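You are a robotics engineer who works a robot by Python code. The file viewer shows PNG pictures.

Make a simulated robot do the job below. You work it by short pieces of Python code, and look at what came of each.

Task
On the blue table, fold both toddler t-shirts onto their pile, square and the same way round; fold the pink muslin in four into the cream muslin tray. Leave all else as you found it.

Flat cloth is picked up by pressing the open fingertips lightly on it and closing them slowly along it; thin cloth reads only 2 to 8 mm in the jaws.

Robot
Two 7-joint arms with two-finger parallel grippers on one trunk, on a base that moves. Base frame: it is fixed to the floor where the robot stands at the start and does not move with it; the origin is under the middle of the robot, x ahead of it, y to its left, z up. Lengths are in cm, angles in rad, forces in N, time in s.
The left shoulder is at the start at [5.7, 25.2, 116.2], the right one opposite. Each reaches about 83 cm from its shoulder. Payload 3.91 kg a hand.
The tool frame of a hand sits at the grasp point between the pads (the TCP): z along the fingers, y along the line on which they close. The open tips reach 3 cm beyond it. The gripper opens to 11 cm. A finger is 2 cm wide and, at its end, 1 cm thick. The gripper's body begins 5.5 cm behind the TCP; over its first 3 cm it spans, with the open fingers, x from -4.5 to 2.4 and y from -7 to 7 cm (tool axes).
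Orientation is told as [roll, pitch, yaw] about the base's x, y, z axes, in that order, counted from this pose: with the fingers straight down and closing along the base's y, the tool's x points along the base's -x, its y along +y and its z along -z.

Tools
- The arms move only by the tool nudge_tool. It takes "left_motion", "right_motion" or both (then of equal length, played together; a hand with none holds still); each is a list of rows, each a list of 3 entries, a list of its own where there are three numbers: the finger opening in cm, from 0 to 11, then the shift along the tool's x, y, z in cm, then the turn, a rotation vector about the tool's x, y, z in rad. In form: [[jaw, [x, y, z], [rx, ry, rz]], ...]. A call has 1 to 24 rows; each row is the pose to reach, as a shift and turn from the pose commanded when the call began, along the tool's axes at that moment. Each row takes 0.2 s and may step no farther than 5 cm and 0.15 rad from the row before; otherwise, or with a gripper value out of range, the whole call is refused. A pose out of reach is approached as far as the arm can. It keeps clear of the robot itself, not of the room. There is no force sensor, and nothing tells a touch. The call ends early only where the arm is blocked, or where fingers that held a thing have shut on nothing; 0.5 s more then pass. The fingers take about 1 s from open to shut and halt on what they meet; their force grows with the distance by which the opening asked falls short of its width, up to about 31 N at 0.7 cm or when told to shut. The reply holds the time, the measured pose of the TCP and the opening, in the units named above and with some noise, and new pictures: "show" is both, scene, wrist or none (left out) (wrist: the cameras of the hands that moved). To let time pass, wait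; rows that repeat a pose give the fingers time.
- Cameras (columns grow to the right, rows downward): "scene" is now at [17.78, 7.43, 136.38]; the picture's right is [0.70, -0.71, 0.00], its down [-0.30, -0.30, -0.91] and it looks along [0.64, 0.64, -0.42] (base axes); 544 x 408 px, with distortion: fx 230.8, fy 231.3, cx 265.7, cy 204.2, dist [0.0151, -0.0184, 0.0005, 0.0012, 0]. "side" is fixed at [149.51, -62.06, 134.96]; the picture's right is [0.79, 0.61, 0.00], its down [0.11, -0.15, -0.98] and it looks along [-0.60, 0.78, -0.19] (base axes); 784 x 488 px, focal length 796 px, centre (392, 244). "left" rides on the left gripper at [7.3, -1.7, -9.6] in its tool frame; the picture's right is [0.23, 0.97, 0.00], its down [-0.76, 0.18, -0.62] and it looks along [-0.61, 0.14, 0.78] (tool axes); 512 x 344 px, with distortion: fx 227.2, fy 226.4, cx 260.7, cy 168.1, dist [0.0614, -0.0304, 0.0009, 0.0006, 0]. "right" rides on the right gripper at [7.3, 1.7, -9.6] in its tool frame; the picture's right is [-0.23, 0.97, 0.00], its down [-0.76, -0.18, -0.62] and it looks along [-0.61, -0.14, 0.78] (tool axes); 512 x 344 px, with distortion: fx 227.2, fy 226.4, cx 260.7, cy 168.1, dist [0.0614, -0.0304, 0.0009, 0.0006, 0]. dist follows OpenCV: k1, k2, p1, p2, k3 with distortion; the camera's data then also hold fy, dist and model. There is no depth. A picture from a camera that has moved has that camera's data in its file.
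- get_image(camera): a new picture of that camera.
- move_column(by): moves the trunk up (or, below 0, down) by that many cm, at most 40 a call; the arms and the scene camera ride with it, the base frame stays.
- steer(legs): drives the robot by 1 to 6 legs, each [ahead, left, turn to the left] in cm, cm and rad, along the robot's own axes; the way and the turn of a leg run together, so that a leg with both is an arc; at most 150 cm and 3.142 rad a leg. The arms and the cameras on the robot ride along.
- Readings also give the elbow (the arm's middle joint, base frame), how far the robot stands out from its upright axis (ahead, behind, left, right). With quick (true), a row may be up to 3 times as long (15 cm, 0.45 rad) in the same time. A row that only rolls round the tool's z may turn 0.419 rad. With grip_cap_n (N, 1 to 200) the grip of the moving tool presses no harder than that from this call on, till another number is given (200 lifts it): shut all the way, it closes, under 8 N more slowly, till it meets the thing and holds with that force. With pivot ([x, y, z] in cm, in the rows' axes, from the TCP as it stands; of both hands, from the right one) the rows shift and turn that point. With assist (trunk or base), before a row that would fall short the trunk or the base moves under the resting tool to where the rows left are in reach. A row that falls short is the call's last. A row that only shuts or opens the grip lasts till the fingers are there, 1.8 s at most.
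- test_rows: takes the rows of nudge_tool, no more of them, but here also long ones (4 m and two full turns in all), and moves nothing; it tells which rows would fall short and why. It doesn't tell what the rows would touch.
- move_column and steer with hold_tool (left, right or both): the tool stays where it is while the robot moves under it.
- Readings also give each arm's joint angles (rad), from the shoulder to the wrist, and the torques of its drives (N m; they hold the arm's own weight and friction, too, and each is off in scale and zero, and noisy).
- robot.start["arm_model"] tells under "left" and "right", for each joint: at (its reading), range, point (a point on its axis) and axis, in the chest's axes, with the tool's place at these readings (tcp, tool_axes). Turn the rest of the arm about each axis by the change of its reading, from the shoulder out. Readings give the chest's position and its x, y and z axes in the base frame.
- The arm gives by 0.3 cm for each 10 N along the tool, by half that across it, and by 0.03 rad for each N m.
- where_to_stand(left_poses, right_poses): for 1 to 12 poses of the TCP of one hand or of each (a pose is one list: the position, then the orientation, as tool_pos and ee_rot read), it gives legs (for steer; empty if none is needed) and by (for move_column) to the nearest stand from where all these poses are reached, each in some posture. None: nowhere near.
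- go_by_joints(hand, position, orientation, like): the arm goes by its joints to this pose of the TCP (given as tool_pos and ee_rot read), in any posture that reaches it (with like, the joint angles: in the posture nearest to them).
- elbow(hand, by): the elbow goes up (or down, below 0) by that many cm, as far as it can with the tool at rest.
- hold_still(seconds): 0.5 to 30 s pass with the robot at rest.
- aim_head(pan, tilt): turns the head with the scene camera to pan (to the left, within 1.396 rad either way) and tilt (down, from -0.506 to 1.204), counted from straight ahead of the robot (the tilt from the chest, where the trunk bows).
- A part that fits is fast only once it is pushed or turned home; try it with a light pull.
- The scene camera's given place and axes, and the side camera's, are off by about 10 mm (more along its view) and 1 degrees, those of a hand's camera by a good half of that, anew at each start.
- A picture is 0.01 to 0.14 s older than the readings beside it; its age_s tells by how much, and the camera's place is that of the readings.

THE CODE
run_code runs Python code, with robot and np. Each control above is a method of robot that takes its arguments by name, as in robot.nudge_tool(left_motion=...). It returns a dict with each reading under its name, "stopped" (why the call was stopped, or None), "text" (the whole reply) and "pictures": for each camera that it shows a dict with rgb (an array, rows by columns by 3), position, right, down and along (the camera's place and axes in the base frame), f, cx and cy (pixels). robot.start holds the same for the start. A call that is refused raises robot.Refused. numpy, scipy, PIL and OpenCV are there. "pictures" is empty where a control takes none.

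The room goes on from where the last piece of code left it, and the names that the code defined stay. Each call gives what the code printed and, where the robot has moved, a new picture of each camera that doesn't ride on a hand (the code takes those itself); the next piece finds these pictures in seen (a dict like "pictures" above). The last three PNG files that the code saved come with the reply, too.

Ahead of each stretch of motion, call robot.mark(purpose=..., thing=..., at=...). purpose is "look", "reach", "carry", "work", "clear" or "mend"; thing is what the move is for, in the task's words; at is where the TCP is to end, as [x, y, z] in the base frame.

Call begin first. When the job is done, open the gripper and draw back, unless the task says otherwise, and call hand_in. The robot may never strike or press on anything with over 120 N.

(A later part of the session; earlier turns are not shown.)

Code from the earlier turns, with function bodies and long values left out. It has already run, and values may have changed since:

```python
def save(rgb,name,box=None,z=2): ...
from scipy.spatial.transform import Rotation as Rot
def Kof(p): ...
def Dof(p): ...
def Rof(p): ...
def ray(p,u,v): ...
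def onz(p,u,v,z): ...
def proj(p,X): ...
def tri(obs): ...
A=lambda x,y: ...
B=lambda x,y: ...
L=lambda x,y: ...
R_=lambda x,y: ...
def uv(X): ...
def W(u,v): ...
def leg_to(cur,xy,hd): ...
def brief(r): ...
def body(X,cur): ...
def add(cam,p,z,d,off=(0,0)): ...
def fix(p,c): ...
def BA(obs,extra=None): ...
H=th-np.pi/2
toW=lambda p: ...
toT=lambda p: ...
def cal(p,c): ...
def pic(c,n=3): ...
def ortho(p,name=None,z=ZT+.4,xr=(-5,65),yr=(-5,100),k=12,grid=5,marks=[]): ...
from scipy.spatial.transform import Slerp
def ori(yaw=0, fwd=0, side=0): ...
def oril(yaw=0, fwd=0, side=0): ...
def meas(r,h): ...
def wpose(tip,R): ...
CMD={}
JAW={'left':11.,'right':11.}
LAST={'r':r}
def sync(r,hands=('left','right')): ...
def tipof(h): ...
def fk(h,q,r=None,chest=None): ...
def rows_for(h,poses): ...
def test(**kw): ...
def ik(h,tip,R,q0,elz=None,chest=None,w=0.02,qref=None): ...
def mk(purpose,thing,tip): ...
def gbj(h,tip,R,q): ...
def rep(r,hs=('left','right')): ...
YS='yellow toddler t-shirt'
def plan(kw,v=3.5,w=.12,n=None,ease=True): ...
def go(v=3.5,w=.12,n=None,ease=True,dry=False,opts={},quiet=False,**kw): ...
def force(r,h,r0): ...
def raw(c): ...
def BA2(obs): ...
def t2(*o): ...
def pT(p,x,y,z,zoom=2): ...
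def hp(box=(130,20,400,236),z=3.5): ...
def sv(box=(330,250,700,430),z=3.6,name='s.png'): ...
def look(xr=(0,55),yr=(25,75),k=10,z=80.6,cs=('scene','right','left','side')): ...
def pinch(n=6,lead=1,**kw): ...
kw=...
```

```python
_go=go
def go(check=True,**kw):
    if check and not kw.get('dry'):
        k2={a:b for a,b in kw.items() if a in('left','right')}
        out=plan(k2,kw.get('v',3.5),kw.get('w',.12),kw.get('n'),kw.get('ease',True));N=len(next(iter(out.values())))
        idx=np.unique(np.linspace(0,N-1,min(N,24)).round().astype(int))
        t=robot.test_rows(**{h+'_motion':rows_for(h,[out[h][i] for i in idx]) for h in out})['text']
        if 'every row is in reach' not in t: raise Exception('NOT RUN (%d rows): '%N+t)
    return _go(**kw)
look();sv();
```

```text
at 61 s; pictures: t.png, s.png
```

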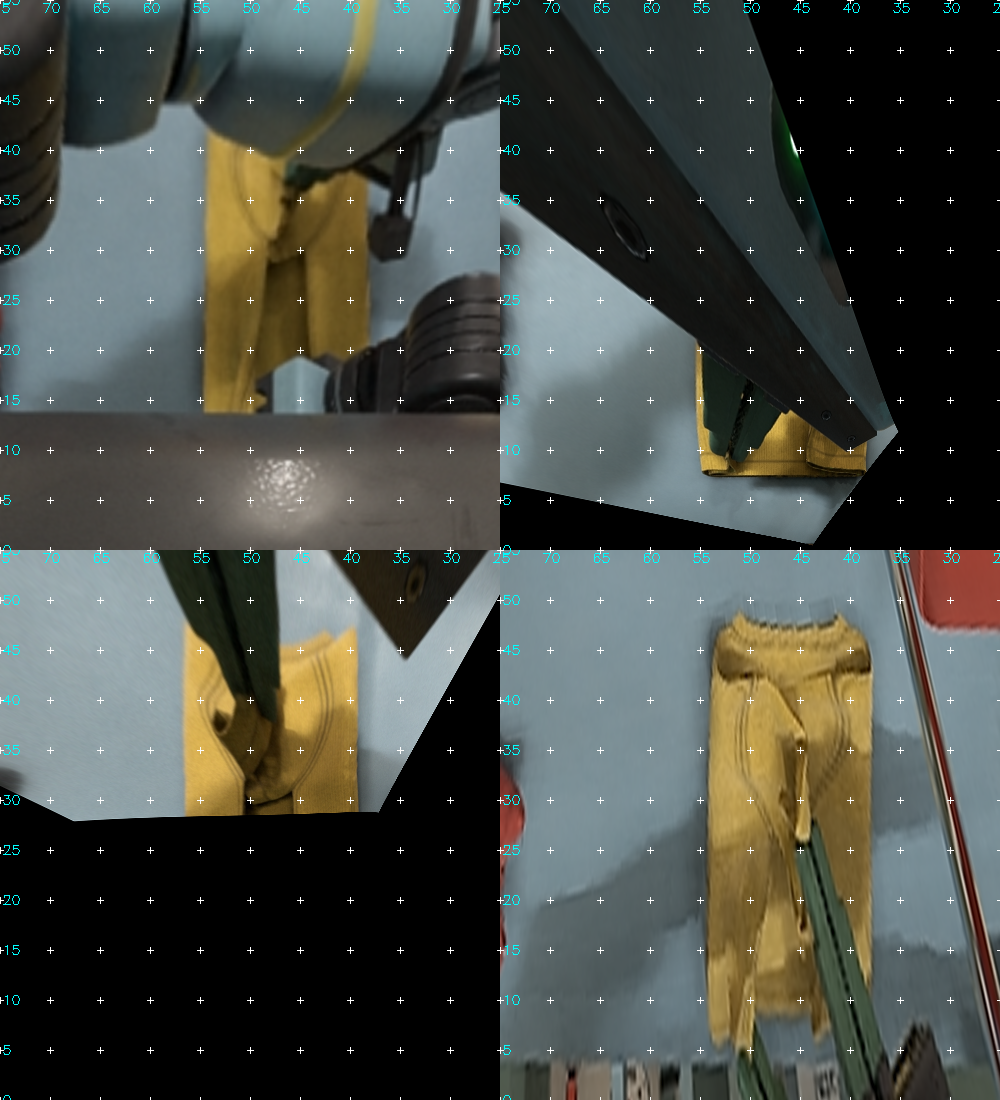

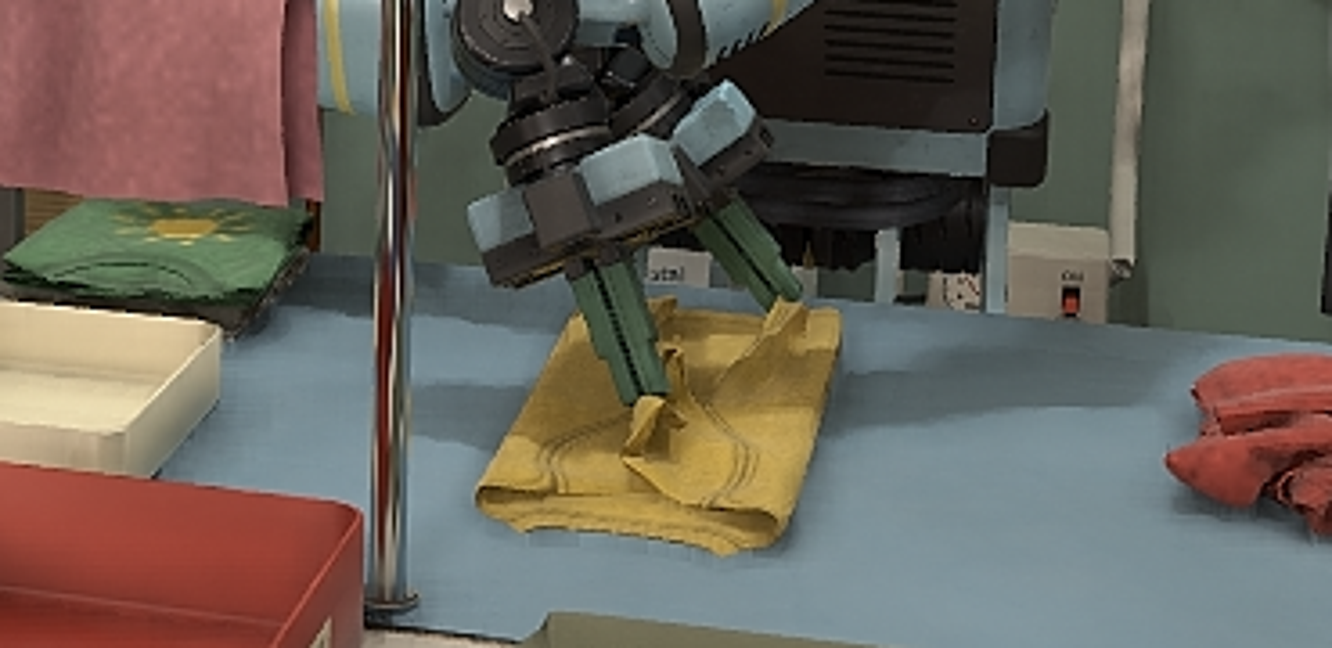

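```python
mk('clear',YS,(12,54,89))
kw=dict(left=[((35.2,46.9,82.9),ori(0,21,20),0),((35.2,46.9,83.0),ori(0,22,14),2.2),((35.3,45.6,82.3),ori(0,22,4),2.2),((35.5,40.5,82.2),ori(0,22,0),2.2),((35.3,39.6,85),ori(0,22,0),2.2),((33,50,90),ori(-30,10,0),3),((18,58,91),oril(-75,5),3.2),((10,53,87),oril(-90,10),3.2)],
 right=[((9.4,51,81.7),ori(0,0,40),0),((9.4,51,82.2),ori(0,0,30),2.0),((9.4,50.2,81.6),ori(0,0,14),2.0),((9.4,47.7,81.3),ori(0,0,8),2.0),((9.4,46.5,84),ori(10,0,5),2.2),((9,40,87),oril(45,5),3),((9,39,87),oril(80,10),3.2),((9,40,86),oril(90,10),3.2)])
r=go(n=[2,2,2,3,1.5,4.5,5,4],ease=False,**kw)
look();sv();
```

```text
left tip [10.04 53.07 86.93] err [ 0.04  0.07 -0.07] rot [-0.003 -0.003 -0.006] jaw 3.25 q [ 1.97  0.48 -1.81  2.22  1.36 -1.21  0.2 ] elb [ 13.  87. 115.]
right tip [ 9.01 40.04 86.  ] err [ 0.01  0.04 -0.  ] rot [ 0.     0.002 -0.003] jaw 3.16 q [ 1.72  0.68 -1.61  2.33  1.26 -1.39  0.08] elb [  8.   5. 109.]
t 67.7 stopped None ["left joints allow a turn about the tool's z of: [3.142, -3.142]", "right joints allow a turn about the tool's z of: [3.142, -3.142]"]
at 68 s; pictures: scene, side, t.png, s.png
```

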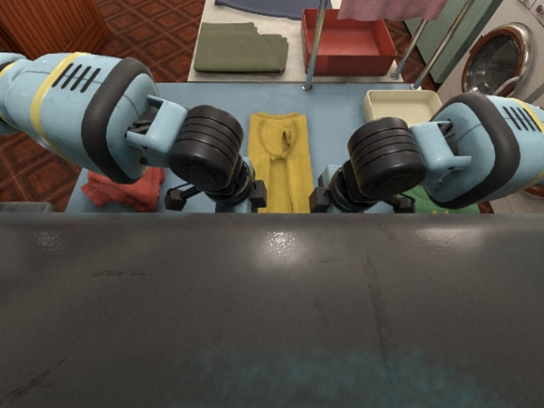

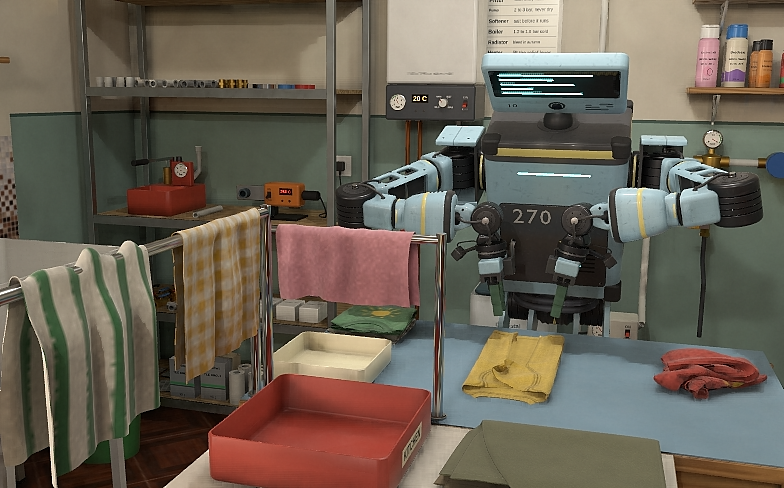

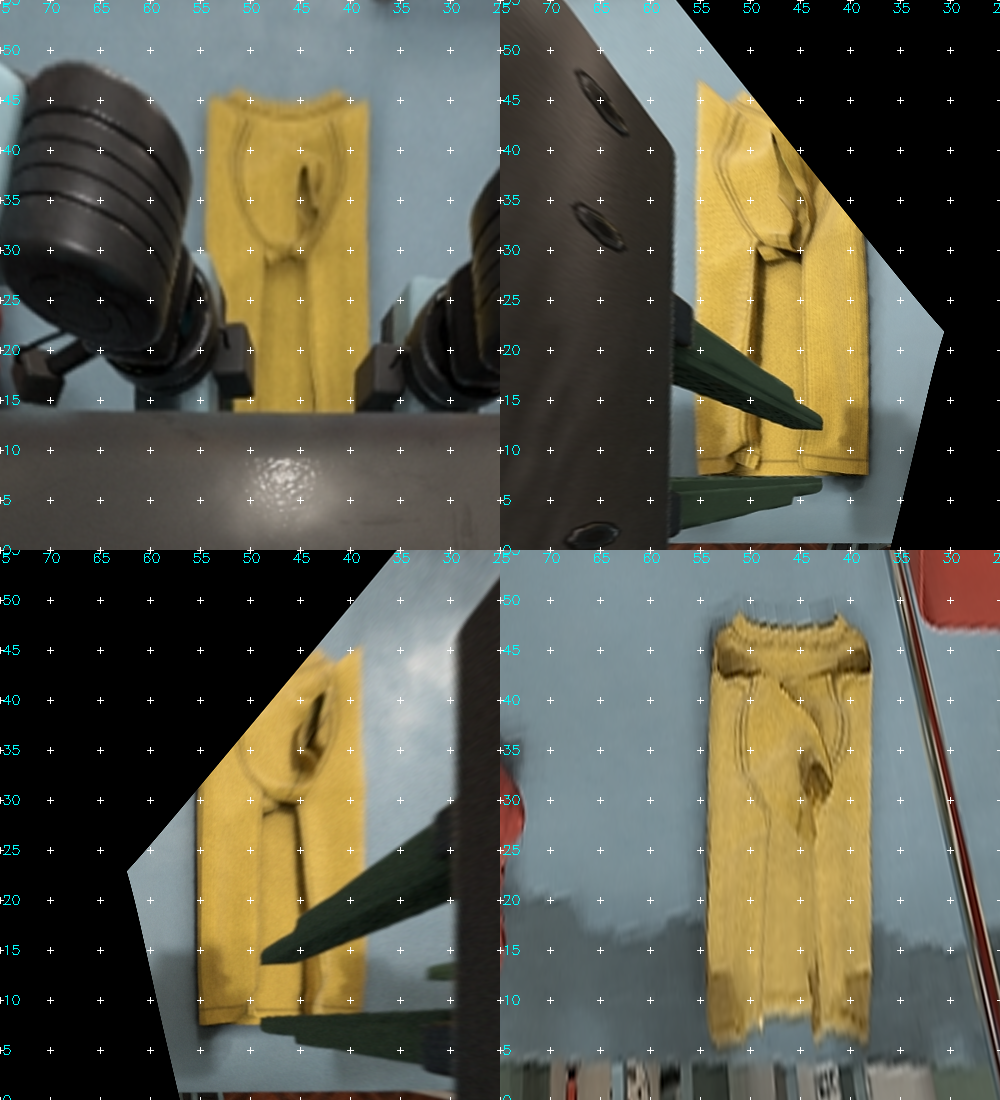

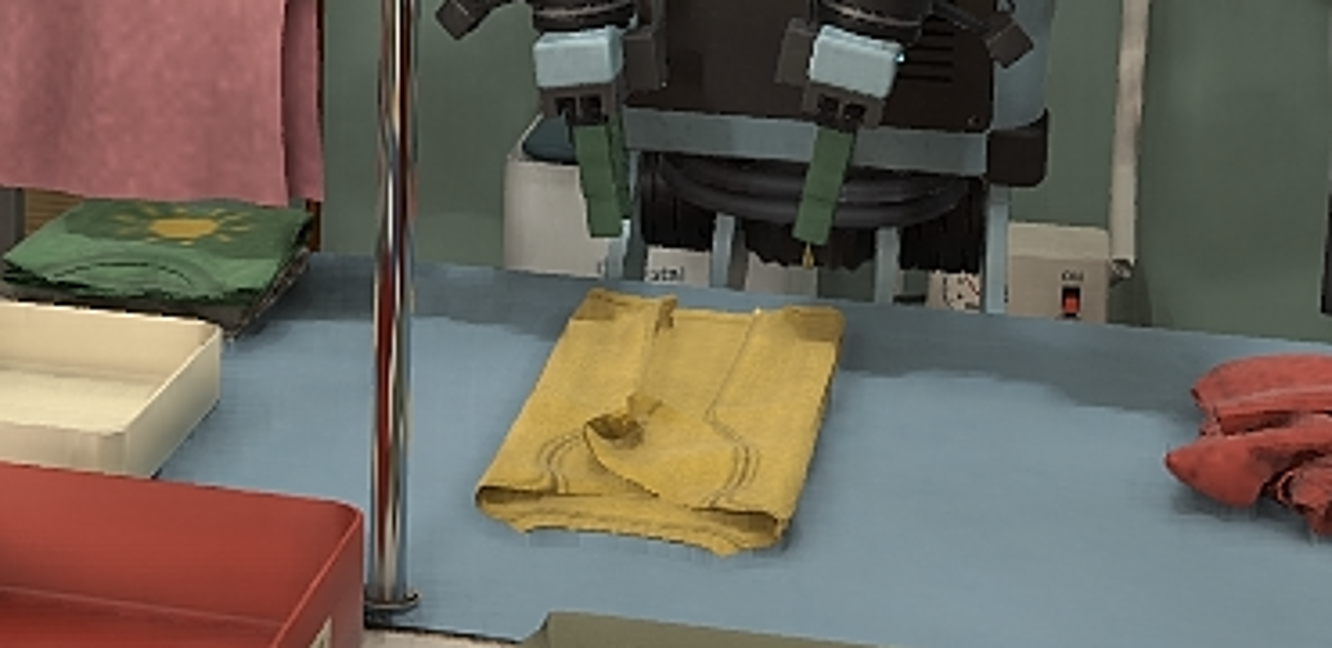

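```python
sv((450,320,570,410),9);hp((0,0,512,220),1.6)
for xe,sd_ in ((42,0),(42,15),(43,-10)):
    go(dry=True,left=[((9.3,53,80.3),oril(-90,10),3),((14,53,90),oril(-90,10),0),((27,53,96),oril(-90,10),0),((38,53,90),oril(-90,10,sd_),0),((xe,53,83.5),oril(-90,10,sd_),0)],
       right=[((9.3,40.4,80.3),oril(90,10),3),((14,40.4,90),oril(90,10),0),((27,40.4,96),oril(90,10),0),((38,40.4,90),oril(90,10,-sd_),0),((xe,40.4,83.5),oril(90,10,-sd_),0)])
print(oril(-90,10,15)[:,2],oril(90,10,-15)[:,2])
```

```text
16 rows: every row is in reach
16 rows: every row is in reach
17 rows: left hand would fall short: row 15, 16, 17 (row 15: the arm is stretched; short by 0.5 cm and 0.0 rad; the last pose is in reach with the trunk moved by -15.0 cm; with assist the robot looks for a place from which the rows are in reach)
right hand would fall short: row 16, 17 (row 16: the arm is stretched; short by 2.6 cm and 0.0 rad; the last pose is in reach with the trunk moved by -10.0 cm; with assist the robot looks for a place from which the rows are in reach)
[ 0.255 -0.174 -0.951] [ 0.255  0.174 -0.951]
at 68 s; pictures: scene, side, s.png, h.png
```

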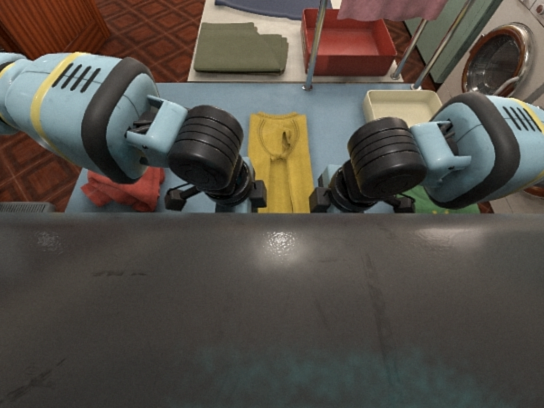

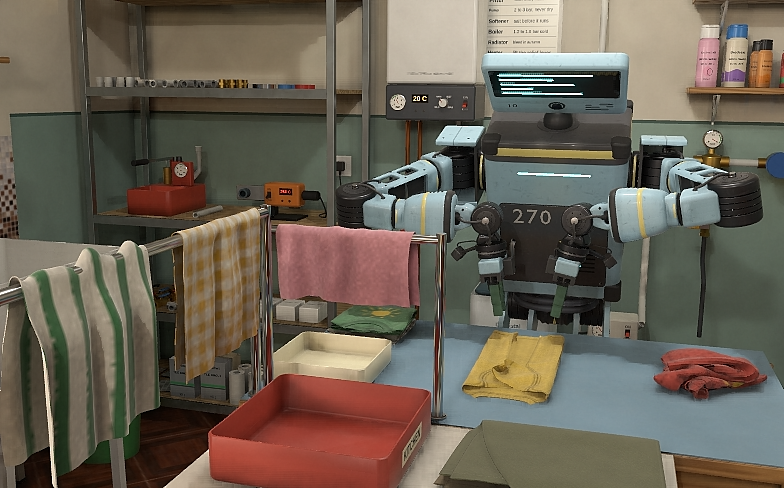

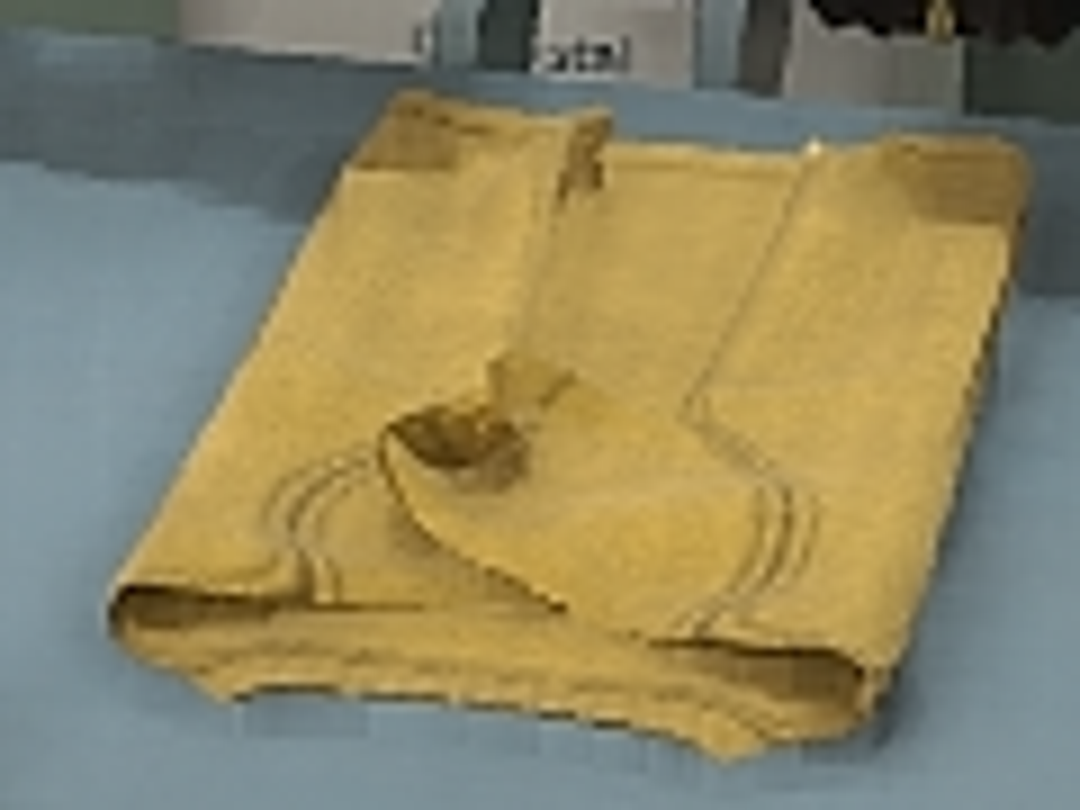

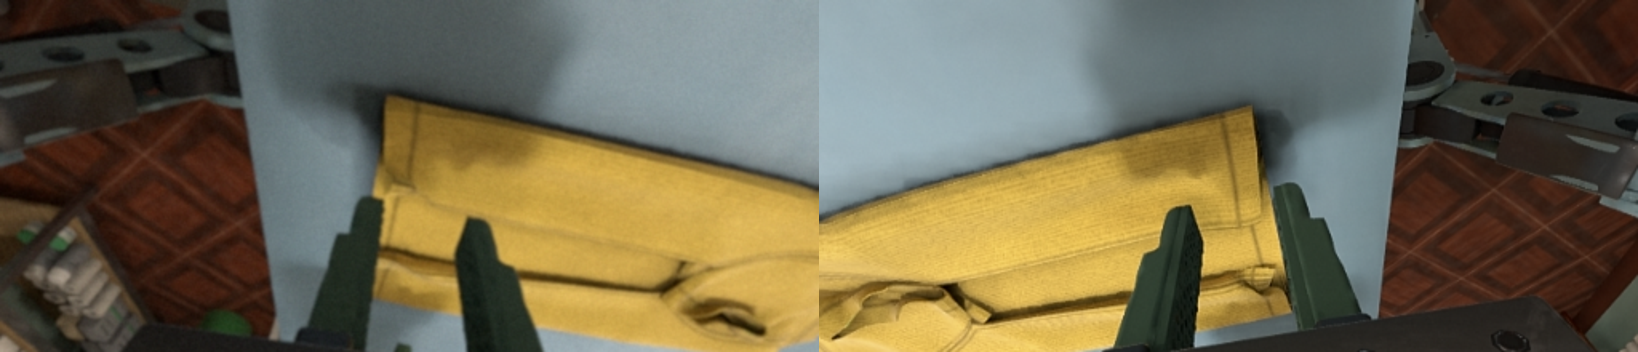

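```python
mk('reach',YS,(8.9,52.8,80.3))
r=go(left=[((8.9,52.8,83),oril(-90,10),3.2),((8.9,52.8,80.2),oril(-90,10),3.2)],right=[((8.5,41,83),oril(90,10),3.2),((8.5,41,80.2),oril(90,10),3.2)],n=[2,4])
hp(z=3);
```

```text
left tip [ 8.93 52.84 80.39] err [0.03 0.04 0.19] rot [-0.    -0.011 -0.004] jaw 3.25 q [ 1.85  0.44 -1.92  2.17  1.17 -1.15  0.25] elb [ 13.  86. 111.]
right tip [ 8.54 41.04 80.54] err [0.04 0.04 0.34] rot [-0.002 -0.005 -0.004] jaw 3.19 q [ 1.62  0.64 -1.68  2.26  1.1  -1.34  0.08] elb [  8.   7. 105.]
t 69.1 stopped None ["left joints allow a turn about the tool's z of: [3.665, -3.316]", "right joints allow a turn about the tool's z of: [3.316, -3.491]"]
at 69 s; pictures: scene, side, h.png
```

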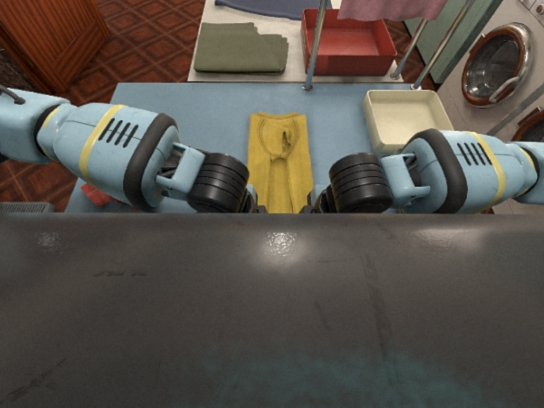

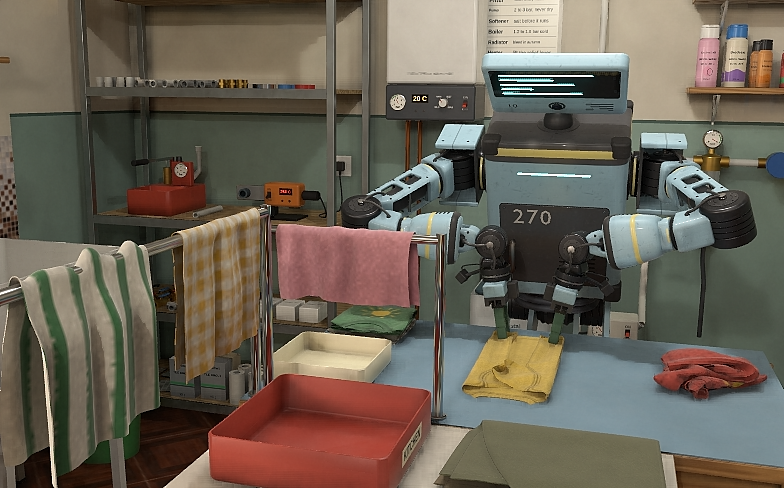

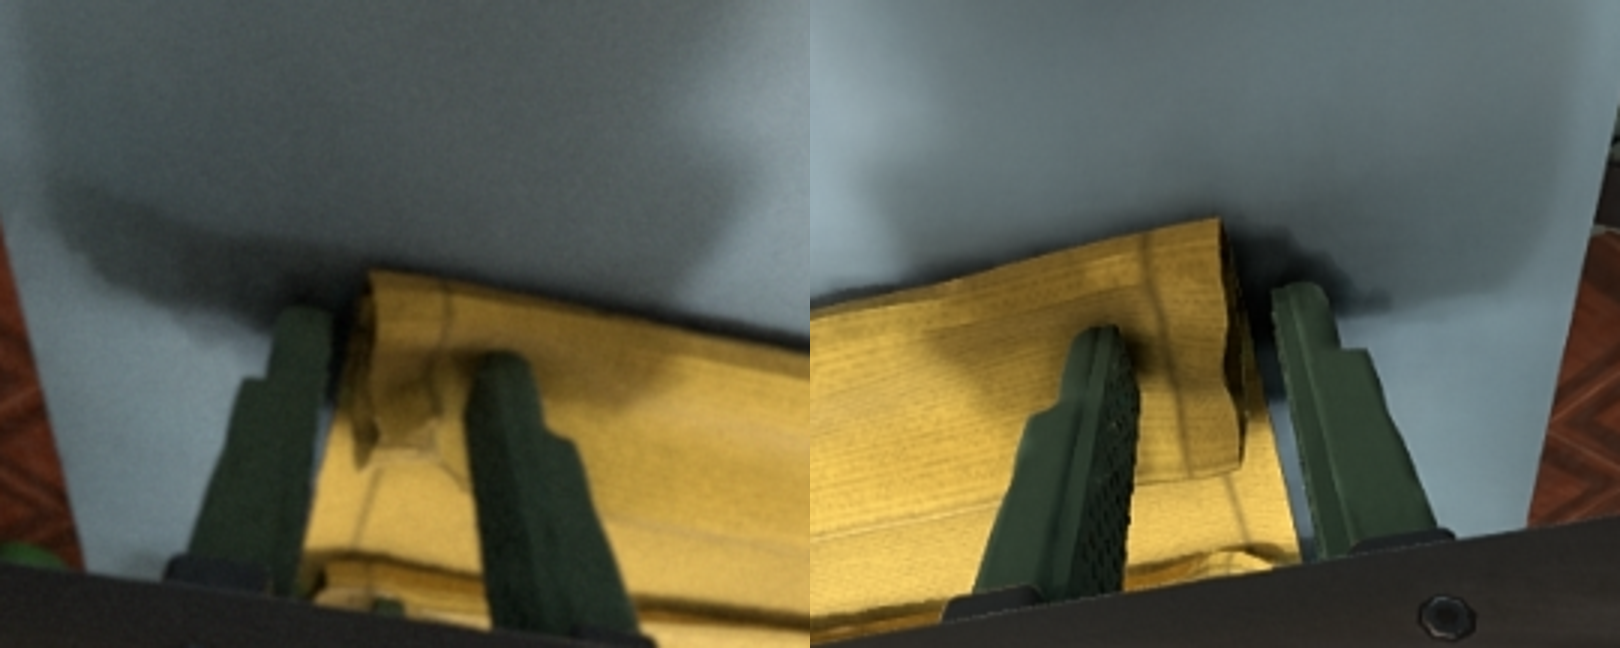

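```python
def pinch(n=6,lead=1,Rs={},opts={},**kw):
    rows={}
    for h,t in kw.items():
        R0_=CMD[h][1];R1=Rs.get(h,R0_);t0=tipof(h);t1=np.array(t,float);j0=JAW[h];L=[];sl=Slerp([0,1],Rot.from_matrix([R0_,R1]))
        for i in range(1,n+lead+1):
            a=min(1,i/n);j=j0*(1-max(0,i-lead)/n);p=t0+(t1-t0)*a;p[2]=t0[2]+(t1[2]-t0[2])*min(1,2*a);R=sl(min(1,3*a)).as_matrix();L.append((p-3*R[:,2],R,0. if j<1.25 else j))
        L+= [L[-1]];rows[h]=L
    r=robot.nudge_tool(**{h+'_motion':rows_for(h,L) for h,L in rows.items()},**opts);LAST['r']=r
    for h,L in rows.items(): CMD[h]=L[-1][:2];JAW[h]=0.
    rep(r,list(kw));return r
mk('work',YS,(10.1,52.8,80.2))
r=pinch(left=(10.1,52.8,80.15),right=(9.7,41,80.25),Rs=dict(left=oril(-90,10,3),right=oril(90,10,-3)))
hp(z=3);sv();
```

```text
left tip [ 9.99 52.81 80.38] err [-0.11  0.01  0.23] rot [-0.008 -0.001 -0.008] jaw 0.59 q [ 1.85  0.44 -1.92  2.17  1.12 -1.15  0.25] elb [ 13.  86. 111.]
right tip [ 9.58 41.06 80.54] err [-0.12  0.06  0.29] rot [-0.     0.003 -0.002] jaw 0.5 q [ 1.64  0.64 -1.7   2.26  1.06 -1.32  0.09] elb [  8.   7. 106.]
t 70.8 stopped None ["left joints allow a turn about the tool's z of: [3.665, -3.491]", "right joints allow a turn about the tool's z of: [3.491, -3.665]"]
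at 71 s; pictures: scene, side, h.png, s.png
```

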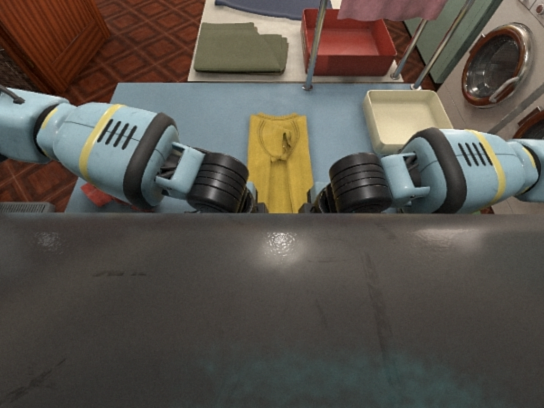

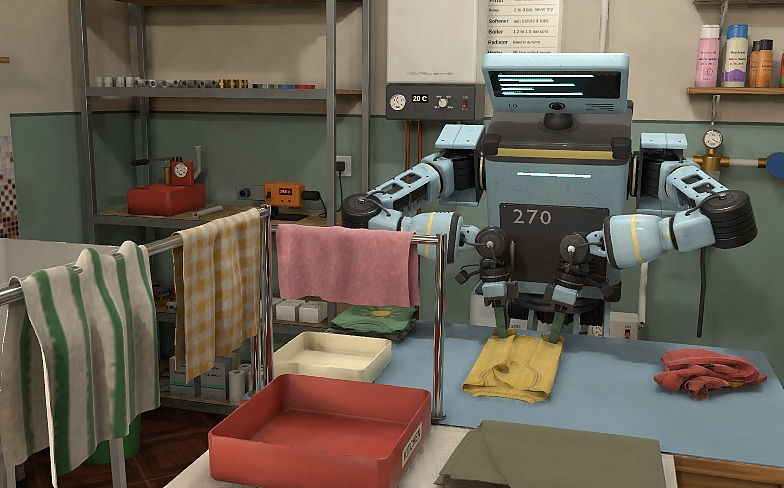

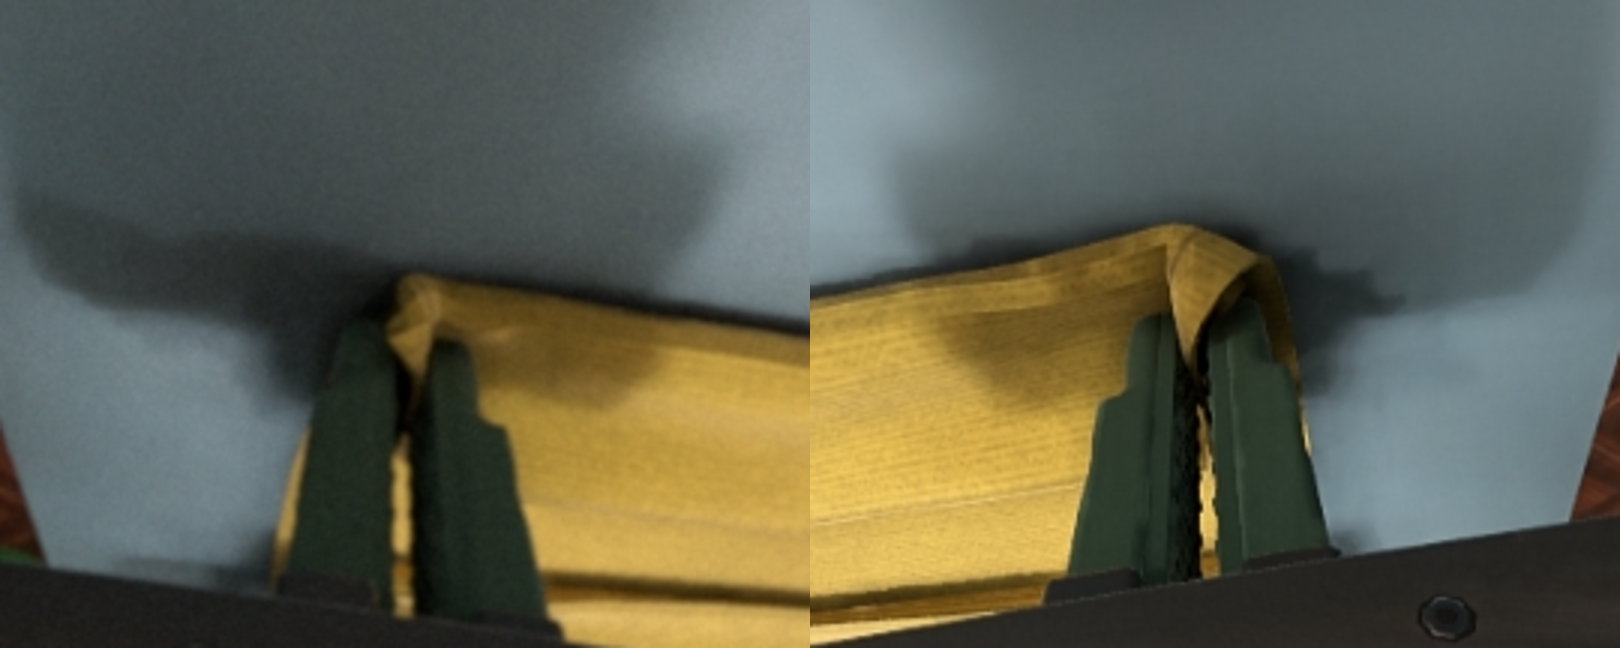

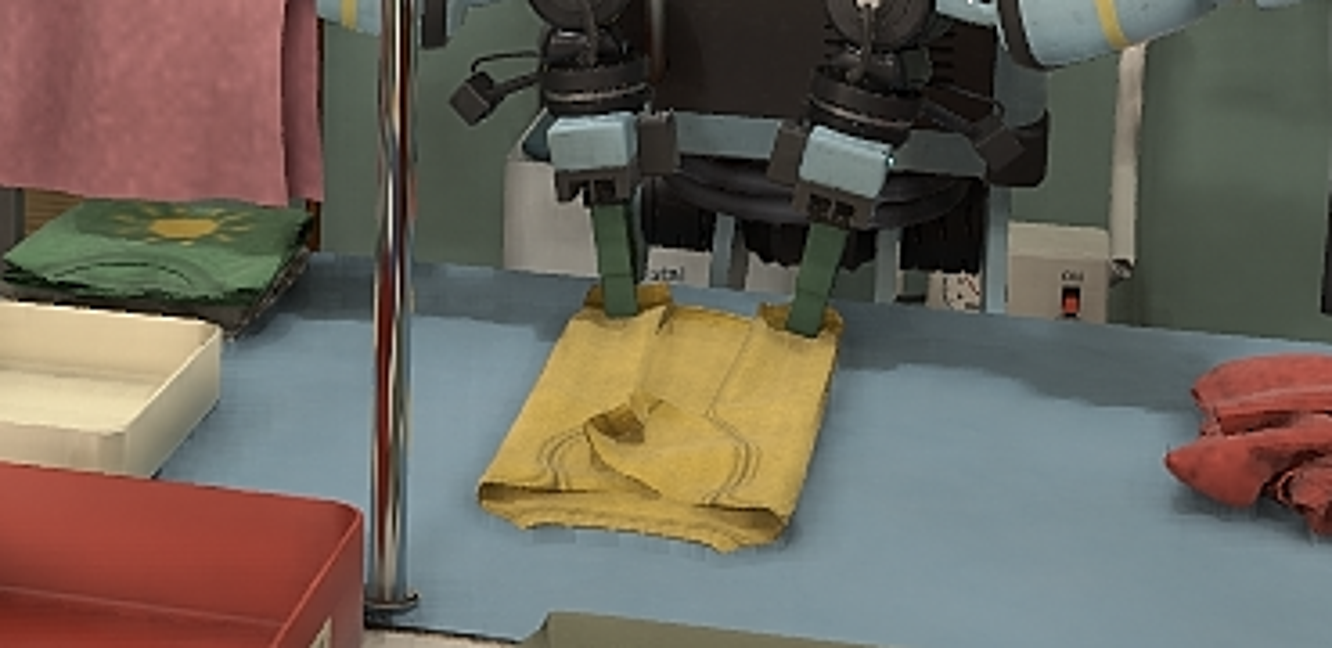

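```python
mk('work',YS,(42,52.8,83.5))
def both(pts,yl,yr,lean=10):
    return dict(left=[((x,yl,z),oril(-90,lean,sd_),j) for x,z,sd_,j in pts],right=[((x-.3,yr,z),oril(90,lean,-sd_),j) for x,z,sd_,j in pts])
r=go(v=2.5,**both([(11.3,84.5,3,0),(14.5,89,0,0)],52.8,41))
hp(z=3);sv();
```

```text
left tip [14.46 52.82 88.96] err [-0.04  0.02 -0.04] rot [-0.002 -0.005 -0.006] jaw 0.31 q [ 2.02  0.48 -1.77  2.09  1.48 -1.22  0.05] elb [ 13.  87. 116.]
right tip [14.25 41.03 89.01] err [0.05 0.03 0.01] rot [ 0.001  0.003 -0.003] jaw 0.5 q [ 1.8   0.64 -1.55  2.16  1.41 -1.41 -0.05] elb [ 10.   7. 111.]
t 72.5 stopped None ["left joints allow a turn about the tool's z of: [2.967, -2.967]", "right joints allow a turn about the tool's z of: [3.142, -2.967]"]
at 72 s; pictures: scene, side, h.png, s.png
```

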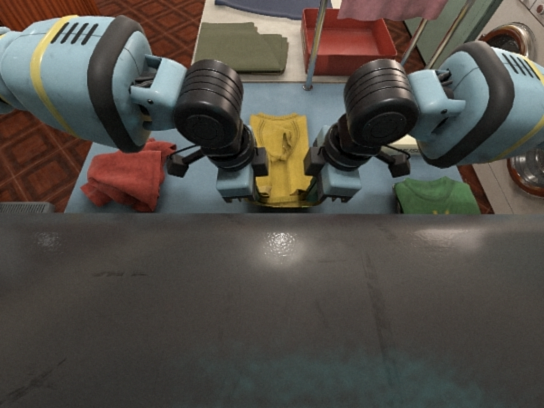

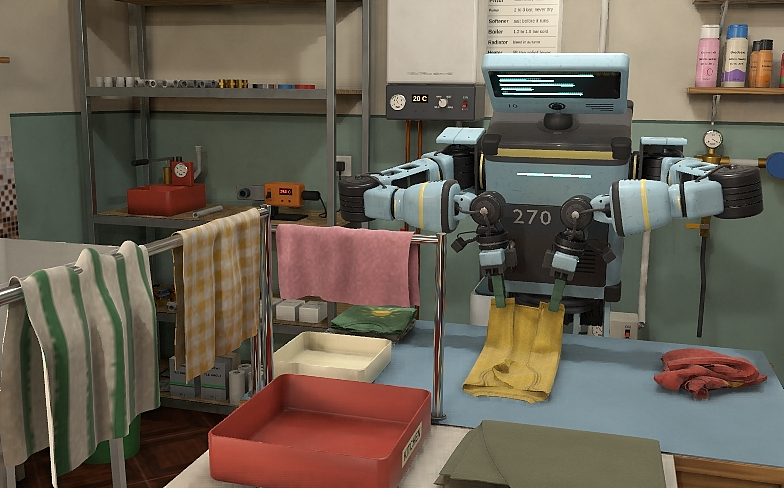

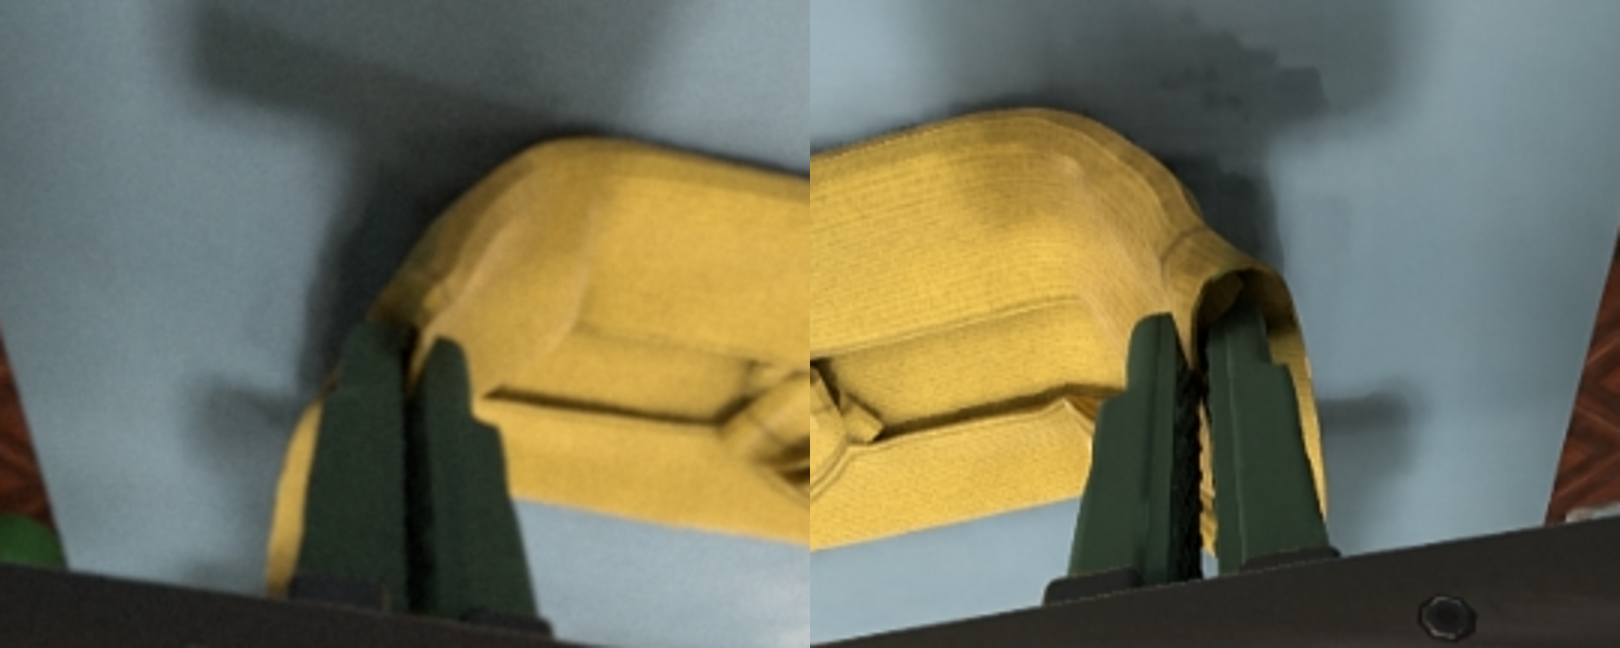

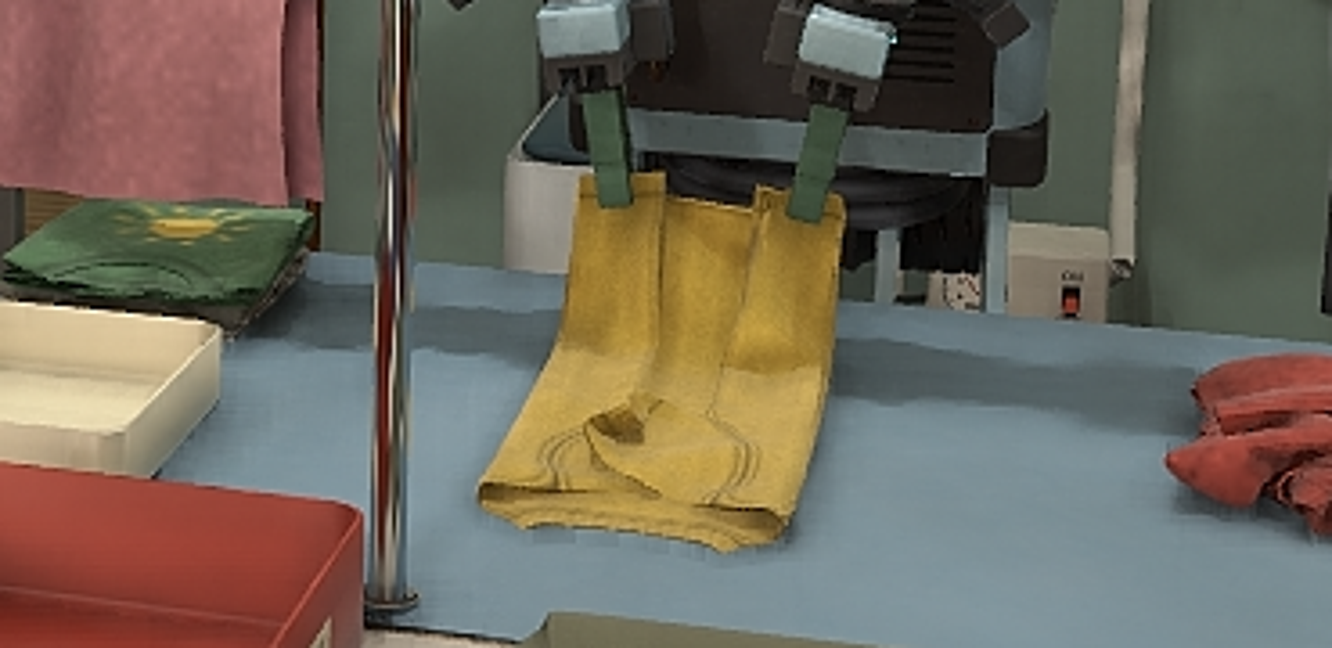

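```python
r=go(v=2.5,quiet=True,**both([(18,93.3,0,0)],52.8,41))
r=robot.steer(legs=[[6,0,0]]);sync(r);rep(r);print(toT(np.r_[r['robot x, y, heading'][:2],0]),r['robot x, y, heading'][2]-H)
sv();
```

```text
left tip [24.34 52.81 93.22] err [0. 0. 0.] rot [0. 0. 0.] jaw 0.31 q [ 2.07  0.48 -1.7   1.99  1.61 -1.28 -0.07] elb [ 19.  87. 118.]
right tip [24.07 41.04 93.2 ] err [0. 0. 0.] rot [0. 0. 0.] jaw 0.5 q [ 1.87  0.61 -1.48  2.05  1.52 -1.46 -0.14] elb [ 17.   7. 113.]
t 75.0 stopped None []
[-17.619  49.119   0.   ] -0.011412096399838978
at 75 s; pictures: scene, side, s.png
```

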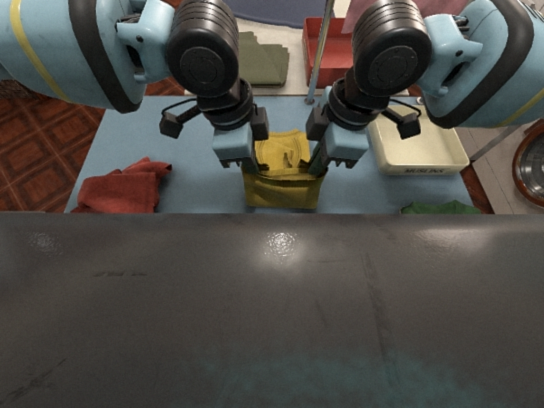

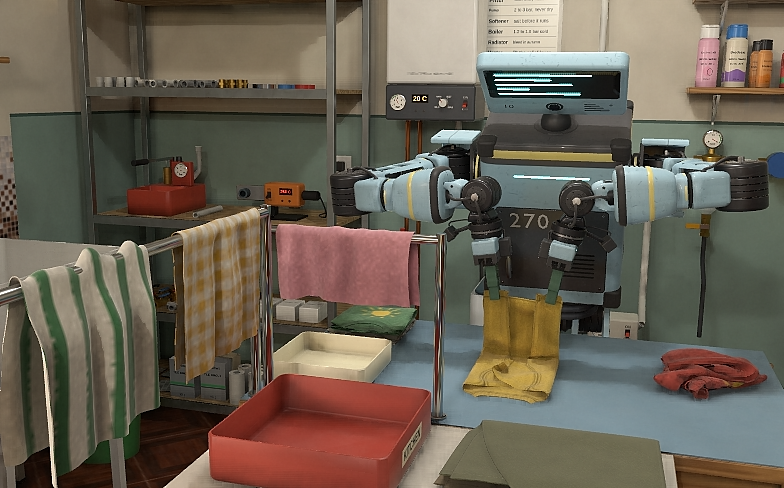

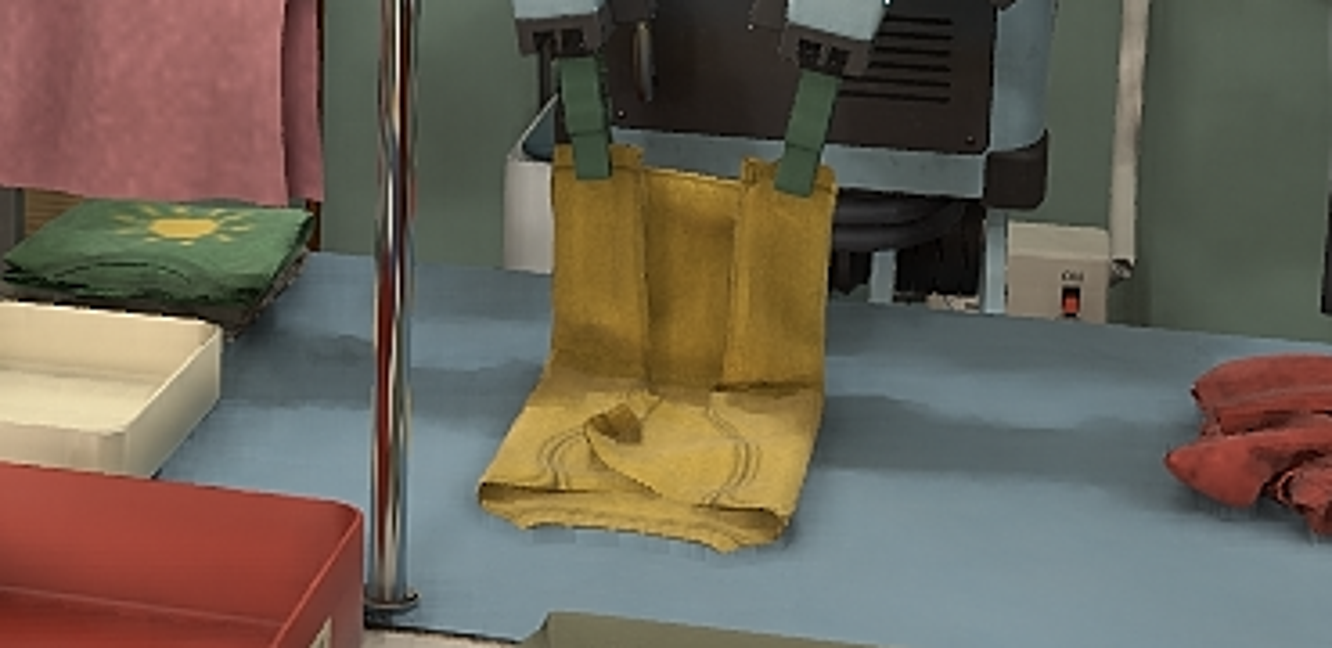

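```python
r=go(v=2.8,**both([(33,92.5,-5,0),(39.5,88,-10,0),(42.3,83.6,-14,0)],52.7,40.9))
look(xr=(15,55),yr=(28,65),k=14,z=81.5);sv();hp(z=3);
```

```text
left tip [42.11 52.72 83.61] err [-0.19  0.02  0.01] rot [ 0.  0. -0.] jaw 0.31 q [ 1.82  0.01 -1.64  0.62  1.82 -1.49 -0.96] elb [ 21.  72. 110.]
right tip [41.9  40.84 83.72] err [-0.1  -0.06  0.12] rot [ 0.004 -0.004  0.002] jaw 0.48 q [ 1.77  0.16 -1.47  0.78  1.65 -1.55 -0.95] elb [ 21.  22. 109.]
t 77.3 stopped None ["left joints allow a turn about the tool's z of: [1.92, -4.014]", "right joints allow a turn about the tool's z of: [4.014, -1.92]"]
at 79 s; pictures: scene, side, t.png, s.png, h.png
```

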